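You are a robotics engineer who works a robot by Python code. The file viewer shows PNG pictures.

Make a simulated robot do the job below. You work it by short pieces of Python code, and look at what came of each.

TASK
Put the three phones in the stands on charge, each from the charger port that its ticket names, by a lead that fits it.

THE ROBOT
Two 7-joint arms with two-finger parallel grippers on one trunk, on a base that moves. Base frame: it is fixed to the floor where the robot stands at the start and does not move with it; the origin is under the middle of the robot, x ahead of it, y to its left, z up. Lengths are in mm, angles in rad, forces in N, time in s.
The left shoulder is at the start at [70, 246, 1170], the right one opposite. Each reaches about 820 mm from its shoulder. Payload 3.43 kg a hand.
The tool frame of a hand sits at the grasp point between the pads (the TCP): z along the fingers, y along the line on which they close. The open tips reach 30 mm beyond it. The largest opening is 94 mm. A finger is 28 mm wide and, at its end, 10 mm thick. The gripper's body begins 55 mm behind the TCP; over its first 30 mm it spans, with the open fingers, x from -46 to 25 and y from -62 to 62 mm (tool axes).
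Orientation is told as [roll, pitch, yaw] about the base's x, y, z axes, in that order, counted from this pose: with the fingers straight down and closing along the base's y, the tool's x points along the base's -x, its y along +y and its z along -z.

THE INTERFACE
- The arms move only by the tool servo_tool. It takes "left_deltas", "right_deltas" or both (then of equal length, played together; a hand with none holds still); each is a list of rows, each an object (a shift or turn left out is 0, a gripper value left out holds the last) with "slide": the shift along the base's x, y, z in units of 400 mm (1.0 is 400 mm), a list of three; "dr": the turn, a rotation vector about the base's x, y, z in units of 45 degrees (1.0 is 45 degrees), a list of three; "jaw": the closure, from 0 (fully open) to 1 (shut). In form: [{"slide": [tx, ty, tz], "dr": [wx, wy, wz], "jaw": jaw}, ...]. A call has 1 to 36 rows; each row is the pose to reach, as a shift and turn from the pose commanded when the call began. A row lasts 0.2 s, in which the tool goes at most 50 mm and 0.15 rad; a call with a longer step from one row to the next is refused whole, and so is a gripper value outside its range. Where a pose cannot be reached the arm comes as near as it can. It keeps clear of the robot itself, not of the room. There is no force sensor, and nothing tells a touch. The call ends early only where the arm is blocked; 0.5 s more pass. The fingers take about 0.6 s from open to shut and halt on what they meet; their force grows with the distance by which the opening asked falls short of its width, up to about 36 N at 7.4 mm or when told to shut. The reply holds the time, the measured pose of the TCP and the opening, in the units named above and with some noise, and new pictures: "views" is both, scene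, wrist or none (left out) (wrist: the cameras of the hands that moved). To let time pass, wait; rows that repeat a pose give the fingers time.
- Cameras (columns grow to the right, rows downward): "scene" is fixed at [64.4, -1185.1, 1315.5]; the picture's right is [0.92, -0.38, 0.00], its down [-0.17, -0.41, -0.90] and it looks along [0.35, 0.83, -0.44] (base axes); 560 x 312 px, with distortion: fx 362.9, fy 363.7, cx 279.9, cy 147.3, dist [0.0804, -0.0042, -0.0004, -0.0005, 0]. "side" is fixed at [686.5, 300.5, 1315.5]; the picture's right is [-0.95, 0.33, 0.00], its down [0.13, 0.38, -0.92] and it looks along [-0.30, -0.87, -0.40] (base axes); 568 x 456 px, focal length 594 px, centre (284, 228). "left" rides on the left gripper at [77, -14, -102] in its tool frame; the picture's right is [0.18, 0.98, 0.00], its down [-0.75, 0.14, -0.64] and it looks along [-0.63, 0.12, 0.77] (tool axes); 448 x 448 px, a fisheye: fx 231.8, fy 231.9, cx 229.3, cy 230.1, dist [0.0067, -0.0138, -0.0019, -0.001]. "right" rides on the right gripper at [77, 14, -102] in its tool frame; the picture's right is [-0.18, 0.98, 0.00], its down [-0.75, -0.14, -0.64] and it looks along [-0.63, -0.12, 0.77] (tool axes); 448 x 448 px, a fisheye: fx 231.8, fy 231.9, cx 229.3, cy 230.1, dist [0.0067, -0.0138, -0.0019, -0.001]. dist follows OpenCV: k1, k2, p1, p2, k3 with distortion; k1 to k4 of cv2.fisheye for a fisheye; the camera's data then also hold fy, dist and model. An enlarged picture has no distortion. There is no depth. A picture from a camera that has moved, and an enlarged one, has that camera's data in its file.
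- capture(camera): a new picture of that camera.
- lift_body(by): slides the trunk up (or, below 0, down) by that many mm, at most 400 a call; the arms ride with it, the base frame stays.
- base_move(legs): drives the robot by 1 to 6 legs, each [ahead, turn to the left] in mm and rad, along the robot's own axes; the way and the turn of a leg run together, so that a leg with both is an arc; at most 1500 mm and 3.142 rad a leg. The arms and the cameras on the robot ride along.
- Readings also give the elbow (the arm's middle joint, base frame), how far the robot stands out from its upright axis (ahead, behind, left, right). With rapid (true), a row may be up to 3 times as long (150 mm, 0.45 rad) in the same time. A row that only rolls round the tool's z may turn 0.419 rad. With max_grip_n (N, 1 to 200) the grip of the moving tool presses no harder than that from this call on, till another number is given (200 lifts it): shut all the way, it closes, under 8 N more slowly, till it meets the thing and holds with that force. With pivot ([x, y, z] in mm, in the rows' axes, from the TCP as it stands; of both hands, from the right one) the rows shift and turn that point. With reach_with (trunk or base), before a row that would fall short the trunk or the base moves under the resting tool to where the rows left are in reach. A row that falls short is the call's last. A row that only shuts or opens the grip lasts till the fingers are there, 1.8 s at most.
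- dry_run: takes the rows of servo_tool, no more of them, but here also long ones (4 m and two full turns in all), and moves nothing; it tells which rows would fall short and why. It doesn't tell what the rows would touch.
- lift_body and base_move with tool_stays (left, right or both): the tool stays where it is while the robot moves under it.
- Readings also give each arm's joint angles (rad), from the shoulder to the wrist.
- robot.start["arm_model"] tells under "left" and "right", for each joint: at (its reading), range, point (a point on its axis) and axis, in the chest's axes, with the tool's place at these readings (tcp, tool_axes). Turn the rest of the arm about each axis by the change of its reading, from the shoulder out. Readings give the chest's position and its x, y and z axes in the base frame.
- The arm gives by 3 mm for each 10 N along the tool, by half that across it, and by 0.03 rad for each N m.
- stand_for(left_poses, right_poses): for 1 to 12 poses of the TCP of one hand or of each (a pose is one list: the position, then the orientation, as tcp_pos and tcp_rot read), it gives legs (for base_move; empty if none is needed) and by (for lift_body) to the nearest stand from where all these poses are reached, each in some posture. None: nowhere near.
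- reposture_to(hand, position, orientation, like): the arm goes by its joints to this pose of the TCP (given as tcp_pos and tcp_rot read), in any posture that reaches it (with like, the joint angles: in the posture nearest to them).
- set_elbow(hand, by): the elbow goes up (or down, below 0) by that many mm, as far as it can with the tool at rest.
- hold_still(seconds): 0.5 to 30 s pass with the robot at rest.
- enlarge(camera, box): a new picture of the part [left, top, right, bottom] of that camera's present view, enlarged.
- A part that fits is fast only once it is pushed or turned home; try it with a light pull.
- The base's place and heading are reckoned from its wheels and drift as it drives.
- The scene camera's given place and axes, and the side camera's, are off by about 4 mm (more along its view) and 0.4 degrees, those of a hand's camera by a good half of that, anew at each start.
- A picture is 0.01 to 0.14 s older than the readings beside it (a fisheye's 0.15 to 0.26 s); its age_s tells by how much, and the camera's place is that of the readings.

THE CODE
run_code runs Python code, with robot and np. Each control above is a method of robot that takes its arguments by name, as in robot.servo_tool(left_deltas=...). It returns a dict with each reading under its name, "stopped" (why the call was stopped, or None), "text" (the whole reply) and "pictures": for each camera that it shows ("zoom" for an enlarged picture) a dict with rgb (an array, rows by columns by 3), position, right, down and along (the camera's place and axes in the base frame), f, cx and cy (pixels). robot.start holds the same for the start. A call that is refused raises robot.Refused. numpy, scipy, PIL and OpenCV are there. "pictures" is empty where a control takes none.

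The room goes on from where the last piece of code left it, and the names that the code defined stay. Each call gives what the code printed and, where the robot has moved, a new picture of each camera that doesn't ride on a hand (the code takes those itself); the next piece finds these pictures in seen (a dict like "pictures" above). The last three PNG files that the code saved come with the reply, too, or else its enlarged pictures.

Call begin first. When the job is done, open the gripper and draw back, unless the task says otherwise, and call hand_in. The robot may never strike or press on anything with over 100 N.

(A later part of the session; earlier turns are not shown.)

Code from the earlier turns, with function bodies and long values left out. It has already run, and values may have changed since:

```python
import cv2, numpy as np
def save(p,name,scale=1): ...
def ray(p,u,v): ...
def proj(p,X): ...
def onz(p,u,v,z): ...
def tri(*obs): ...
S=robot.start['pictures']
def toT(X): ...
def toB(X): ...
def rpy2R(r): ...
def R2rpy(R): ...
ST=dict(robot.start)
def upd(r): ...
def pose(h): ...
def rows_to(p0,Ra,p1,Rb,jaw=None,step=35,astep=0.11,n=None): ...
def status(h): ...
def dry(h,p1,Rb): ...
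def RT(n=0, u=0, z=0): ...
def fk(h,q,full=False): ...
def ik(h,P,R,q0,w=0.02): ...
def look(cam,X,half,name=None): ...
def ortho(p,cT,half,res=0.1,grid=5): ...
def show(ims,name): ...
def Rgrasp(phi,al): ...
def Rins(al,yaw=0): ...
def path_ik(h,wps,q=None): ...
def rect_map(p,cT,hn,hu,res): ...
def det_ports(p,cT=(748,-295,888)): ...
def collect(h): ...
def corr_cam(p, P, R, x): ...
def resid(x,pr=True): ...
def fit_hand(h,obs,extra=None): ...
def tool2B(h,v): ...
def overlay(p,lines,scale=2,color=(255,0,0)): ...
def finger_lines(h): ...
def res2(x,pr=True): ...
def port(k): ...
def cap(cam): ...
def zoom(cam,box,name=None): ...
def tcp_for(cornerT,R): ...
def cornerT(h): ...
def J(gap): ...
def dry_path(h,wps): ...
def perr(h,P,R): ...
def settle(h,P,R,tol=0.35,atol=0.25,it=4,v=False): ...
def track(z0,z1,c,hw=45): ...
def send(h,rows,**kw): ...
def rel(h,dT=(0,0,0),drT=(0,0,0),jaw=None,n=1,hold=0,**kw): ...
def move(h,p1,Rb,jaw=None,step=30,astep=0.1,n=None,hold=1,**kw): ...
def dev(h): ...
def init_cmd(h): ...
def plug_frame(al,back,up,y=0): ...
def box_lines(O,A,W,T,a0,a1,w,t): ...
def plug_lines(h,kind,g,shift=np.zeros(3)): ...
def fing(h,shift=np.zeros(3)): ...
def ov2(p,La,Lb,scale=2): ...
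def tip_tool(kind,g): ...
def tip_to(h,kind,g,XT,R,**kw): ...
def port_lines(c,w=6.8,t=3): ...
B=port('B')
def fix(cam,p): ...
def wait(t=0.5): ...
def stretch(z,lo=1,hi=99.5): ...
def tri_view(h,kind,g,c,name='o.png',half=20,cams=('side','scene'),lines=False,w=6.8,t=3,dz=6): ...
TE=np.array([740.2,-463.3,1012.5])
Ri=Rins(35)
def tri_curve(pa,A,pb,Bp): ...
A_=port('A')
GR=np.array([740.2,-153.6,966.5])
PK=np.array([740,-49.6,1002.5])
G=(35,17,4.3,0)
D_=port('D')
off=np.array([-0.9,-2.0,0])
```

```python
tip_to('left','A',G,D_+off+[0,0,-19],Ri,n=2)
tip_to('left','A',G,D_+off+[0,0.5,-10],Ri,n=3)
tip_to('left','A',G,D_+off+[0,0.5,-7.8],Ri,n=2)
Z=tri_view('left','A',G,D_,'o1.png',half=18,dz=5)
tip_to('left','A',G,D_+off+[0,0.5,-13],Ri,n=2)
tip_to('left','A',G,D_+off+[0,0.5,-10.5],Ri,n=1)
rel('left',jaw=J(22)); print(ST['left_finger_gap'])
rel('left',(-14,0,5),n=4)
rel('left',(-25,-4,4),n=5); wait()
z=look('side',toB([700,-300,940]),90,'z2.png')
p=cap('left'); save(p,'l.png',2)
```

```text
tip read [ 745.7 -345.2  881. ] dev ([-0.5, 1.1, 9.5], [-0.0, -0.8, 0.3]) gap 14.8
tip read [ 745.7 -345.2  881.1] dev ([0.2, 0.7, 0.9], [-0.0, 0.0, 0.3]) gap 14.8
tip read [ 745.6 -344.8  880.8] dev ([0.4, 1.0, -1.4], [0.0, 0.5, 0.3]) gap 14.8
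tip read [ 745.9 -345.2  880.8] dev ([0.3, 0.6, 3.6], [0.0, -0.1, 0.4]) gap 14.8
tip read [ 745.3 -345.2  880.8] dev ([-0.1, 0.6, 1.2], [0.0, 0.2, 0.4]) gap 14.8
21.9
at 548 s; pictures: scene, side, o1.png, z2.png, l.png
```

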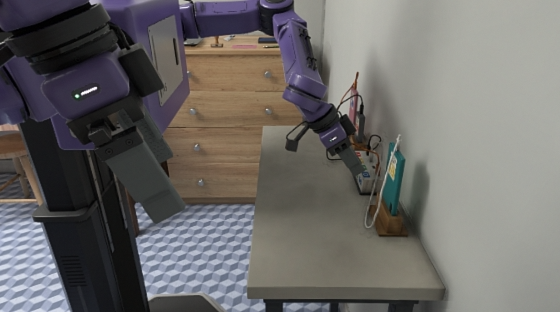

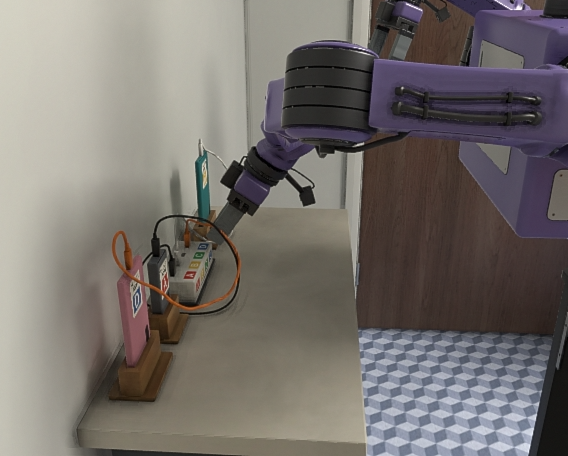

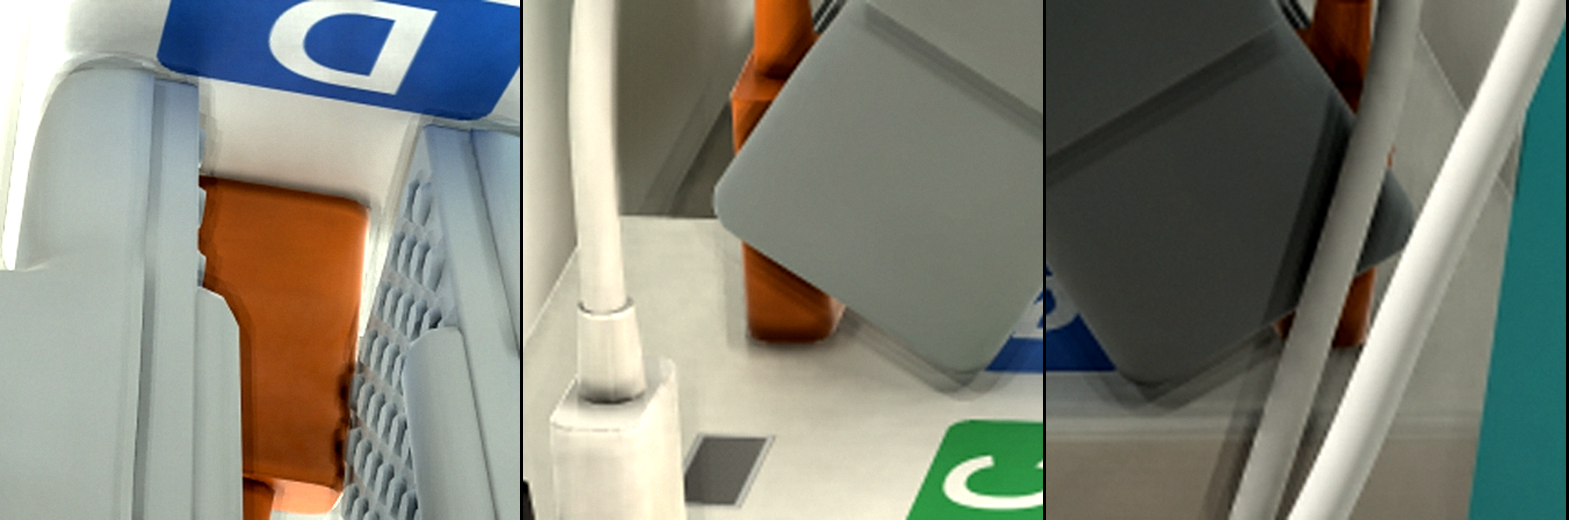

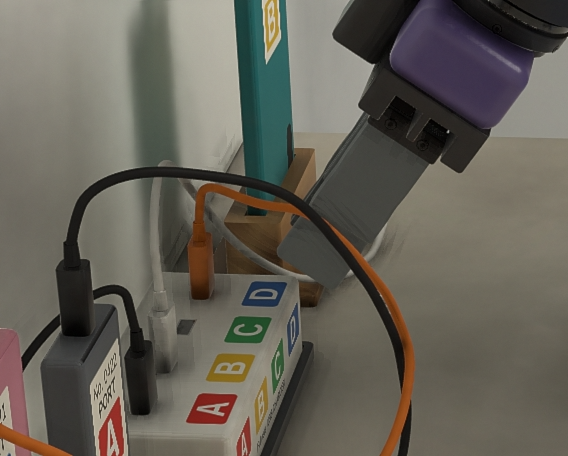

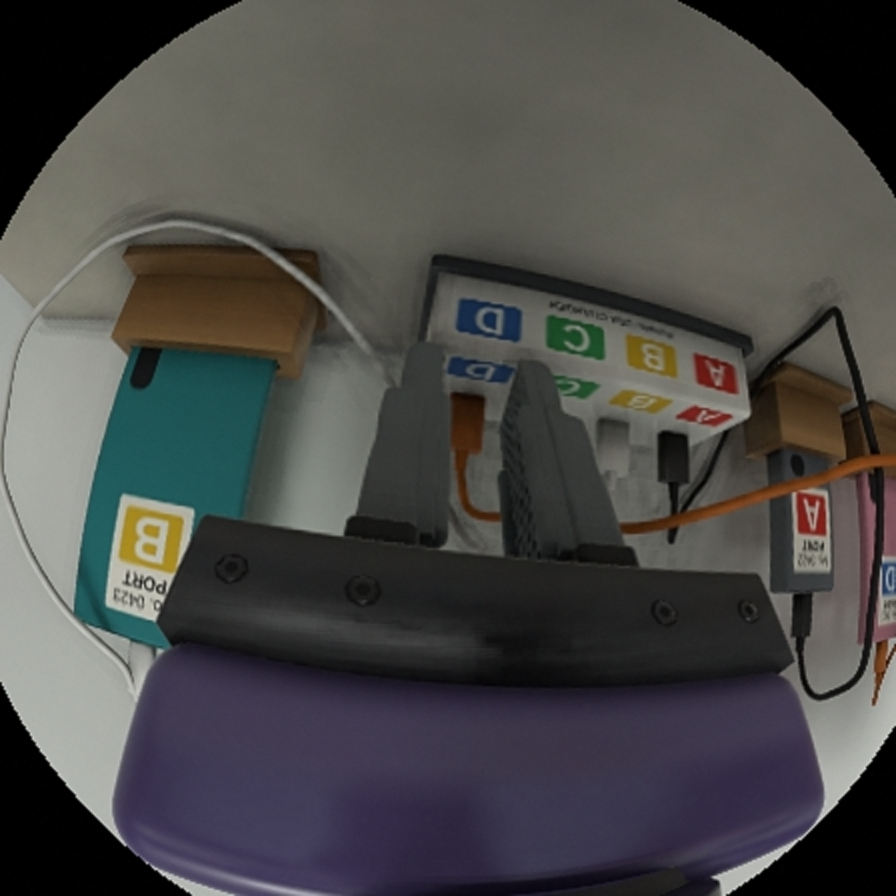

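```python
rel('left',(-55,-5,25),n=5)
rel('left',(-40,0,110),n=6,hold=1)
move('left',toB([560,-290,1070]),Rins(40),jaw=0); wait(3)
ims=[]
for X in (A_,B,D_):
    ims.append(stretch(look('left',toB(X+[0,0,10]),24))['rgb'])
show(ims,'o1.png')
ims=[]
for X in (PK,GR,TE):
    ims.append(stretch(look('side',toB(X+[0,0,8]),26))['rgb'])
show(ims,'o2.png')
p=cap('left'); save(p,'l.png',2)
```

```text
at 556 s; pictures: scene, side, o1.png, o2.png, l.png
```

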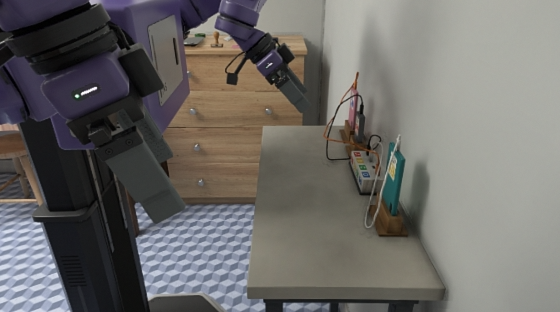

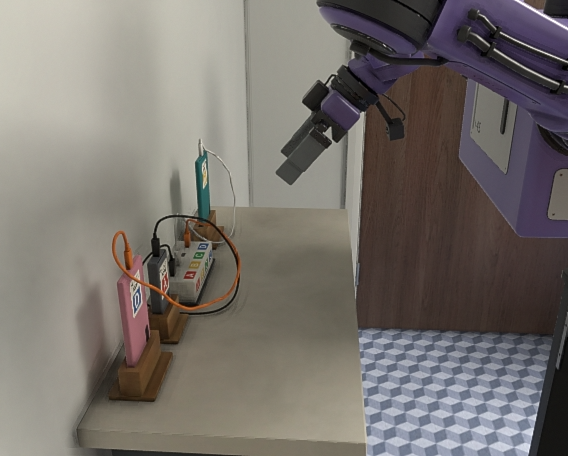

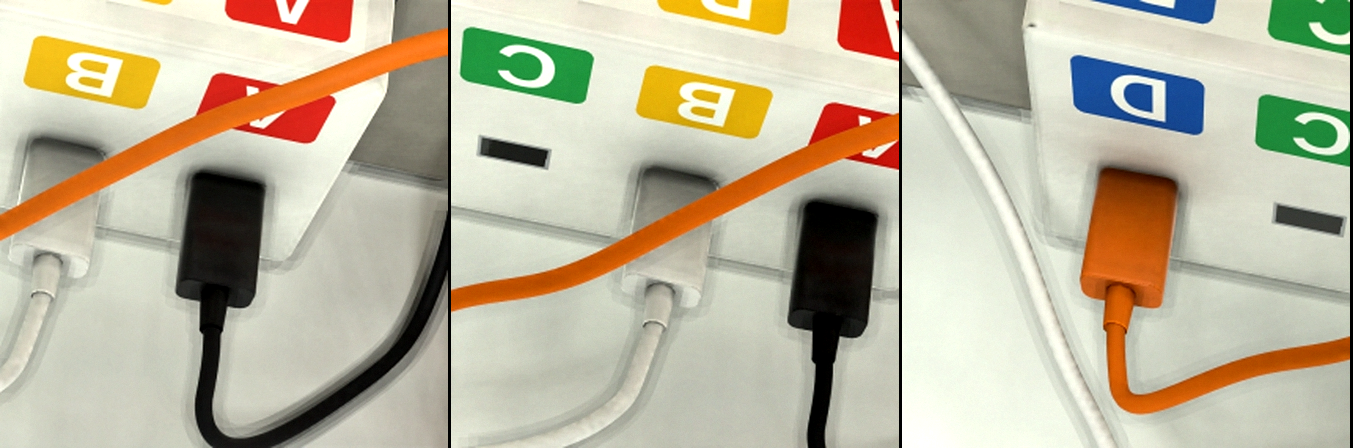

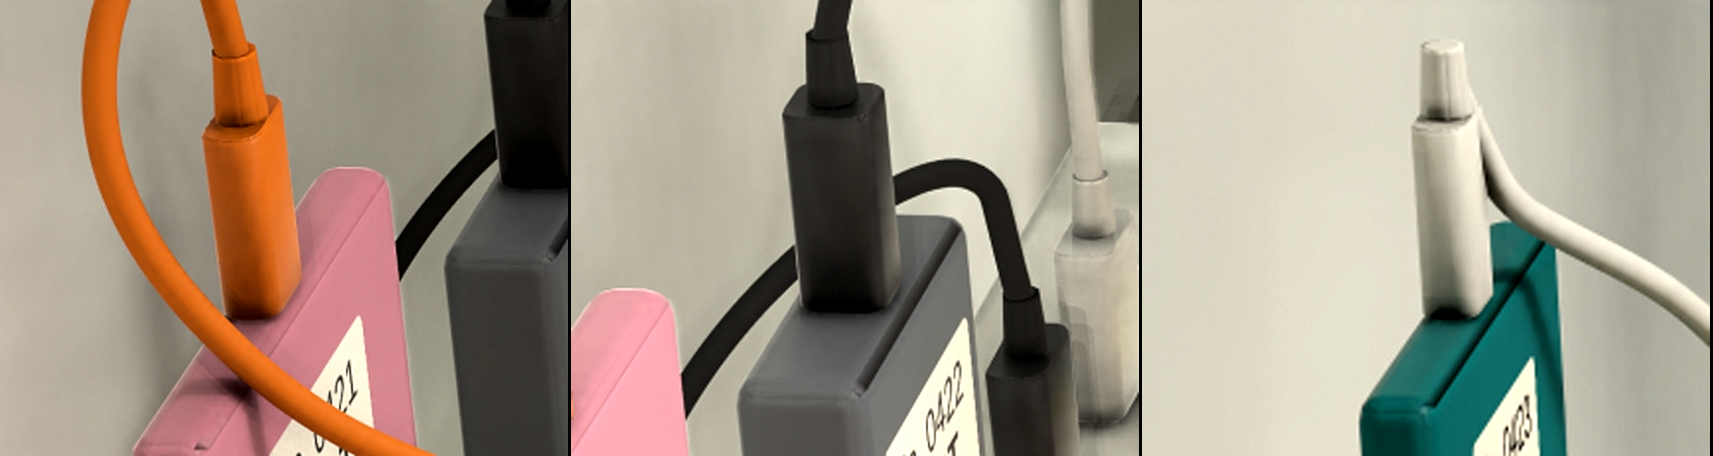

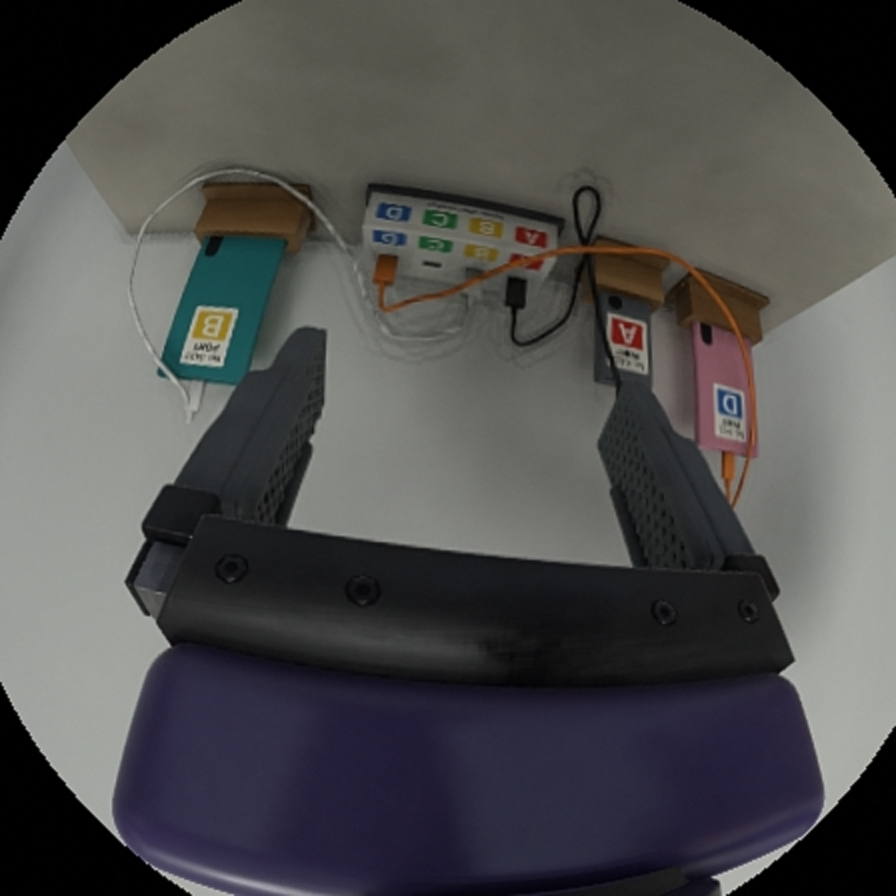

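```python
ims=[]
for X,n0 in ((TE,600),(GR,570),(PK,590)):
    P=toB([n0,X[1]+5,X[2]+(12 if X is not GR else 50)]); R=Rins(55)
    move('left',toB([560,X[1]+5,1080]),Rins(50))
    move('left',P,R,step=15); wait(0.7)
    ims.append(cv2.resize(stretch(look('left',toB(X+[0,0,6]),20))['rgb'],None,fx=1.15,fy=1.15))
    status('left')
    move('left',toB([560,X[1]+5,1080]),Rins(50))
show(ims,'o1.png')
```

```text
left T [ 599.7 -459.  1024.3] rpyT [  0.2 -54.7   0. ] gap 93.8 elbowT [ 482.2 -157.5 1277.9] q [1.98, -0.29, 1.22, 1.67, 0.48, 1.76, -1.61]
!! ['left hand out of reach, approached as far as the arm can: row 9 (row 9: joint 4 at its end (1 is at the shoulder); short by 18.0 mm and 0.0 rad)']
!! ['left hand out of reach, approached as far as the arm can: row 1 (row 1: joint 4 at its end (1 is at the shoulder); short by 11.0 mm and 0.017 rad)']
left T [ 561.3 -219.6 1078.4] rpyT [  0.2 -49.8  -0.1] gap 93.8 elbowT [ 440.    97.1 1314.4] q [2.18, 0.61, 1.22, 2.51, 0.49, 1.74, -1.72]
!! ['left hand out of reach, approached as far as the arm can: row 1 (row 1: joint 4 at its end (1 is at the shoulder); short by 22.0 mm and 0.0 rad)']
!! ['left hand out of reach, approached as far as the arm can: row 1 (row 1: joint 4 at its end (1 is at the shoulder); short by 27.0 mm and 0.0 rad)']
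!! ['left hand out of reach, approached as far as the arm can: row 1 (row 1: joint 4 at its end (1 is at the shoulder); short by 12.0 mm and 0.0 rad)']
left T [ 564.2 -215.4 1079. ] rpyT [  0.2 -49.8   0.4] gap 93.8 elbowT [ 436.    97.9 1312.1] q [2.18, 0.63, 1.2, 2.51, 0.49, 1.74, -1.73]
!! ['left hand out of reach, approached as far as the arm can: row 1 (row 1: joint 4 at its end (1 is at the shoulder); short by 26.0 mm and 0.0 rad)']
at 568 s; pictures: scene, side, o1.png
```

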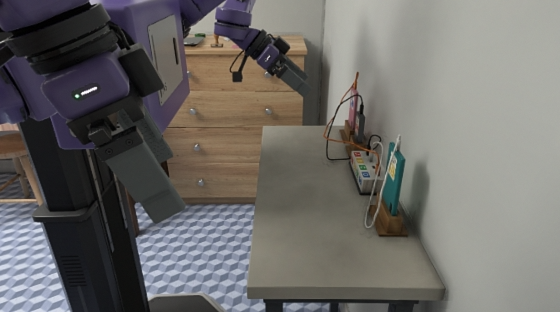

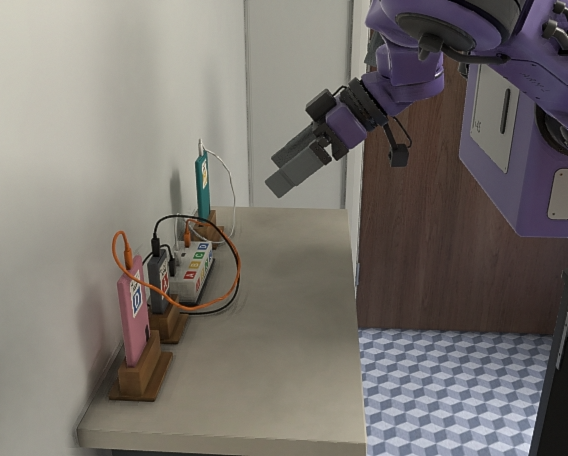

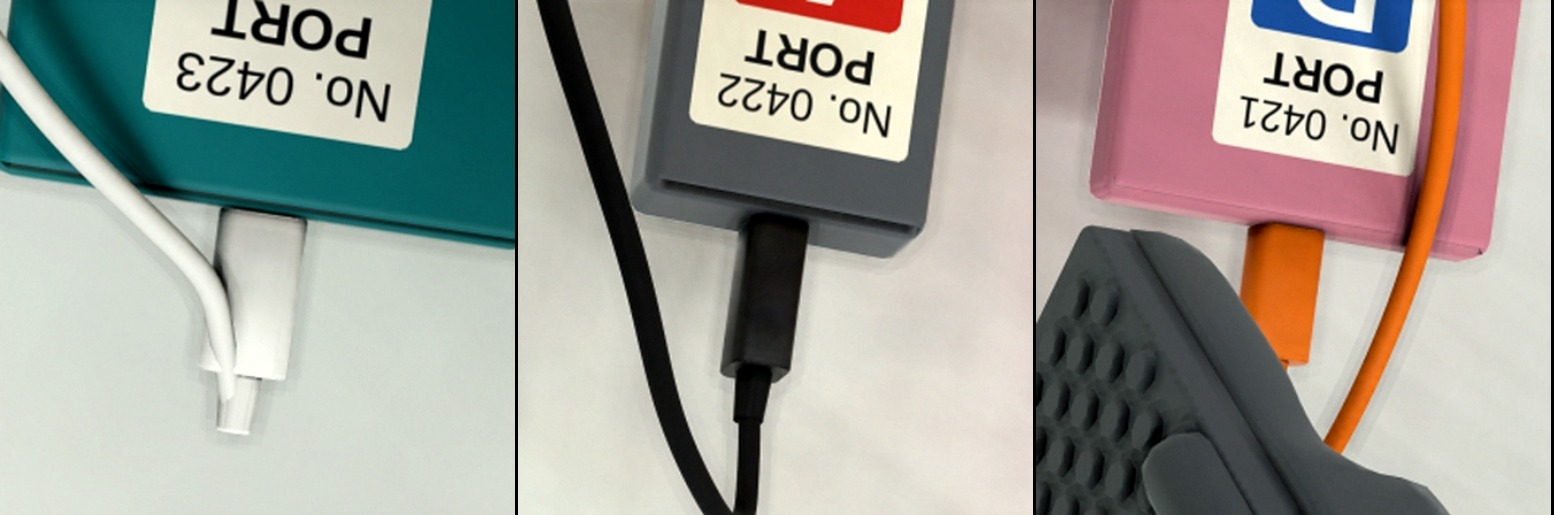

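```python
move('left',toB([560,-250,1160]),Rins(25))
move('left',toB([520,-200,1220]),Rins(10))
wait(8)
status('left');status('right')
z=zoom('side',[90,130,350,440],'z1.png')
a0=S['side']['rgb'][130:440,90:300]; a1=cap('side')['rgb'][130:440,90:300]
show([cv2.resize(x,None,fx=2,fy=2,interpolation=cv2.INTER_CUBIC) for x in(a0,a1)],'o.png')
```

```text
left T [ 516.7 -197.9 1220.6] rpyT [ 0.1 -9.8 -0. ] gap 93.8 elbowT [ 401.8  119.1 1342.2] q [2.31, 0.72, 1.57, 2.07, 1.42, 2.08, -2.48]
right T [ 399.2 -762.  1149.5] rpyT [  0.1 -20.   20. ] gap 93.6 elbowT [  48.2 -765.7 1161. ] q [1.74, 2.38, 2.04, 2.34, -0.38, -2.15, 0.46]
at 579 s; pictures: scene, side, z1.png, o.png
```

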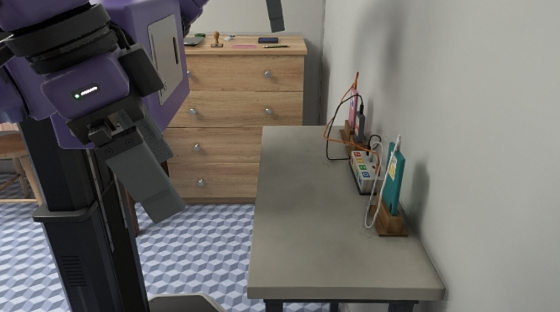

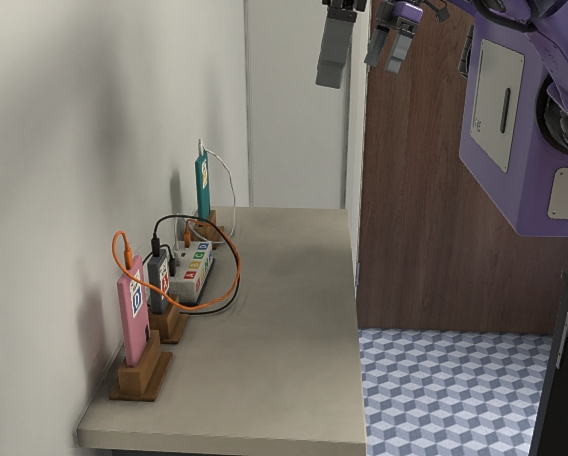

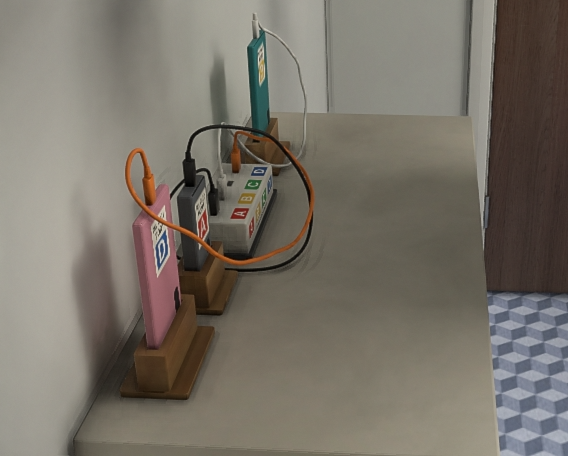

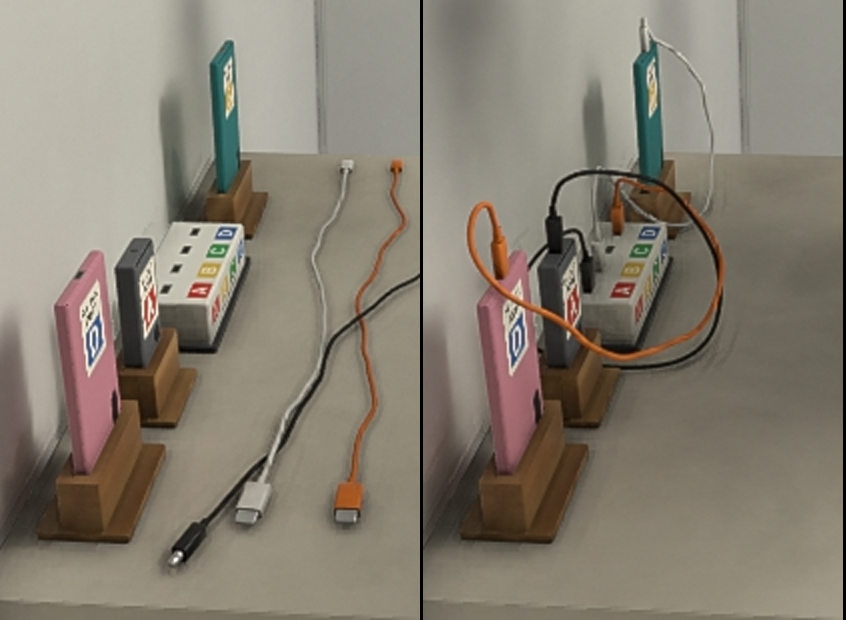

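Request:
hand_in()

```text
Handed in.
```

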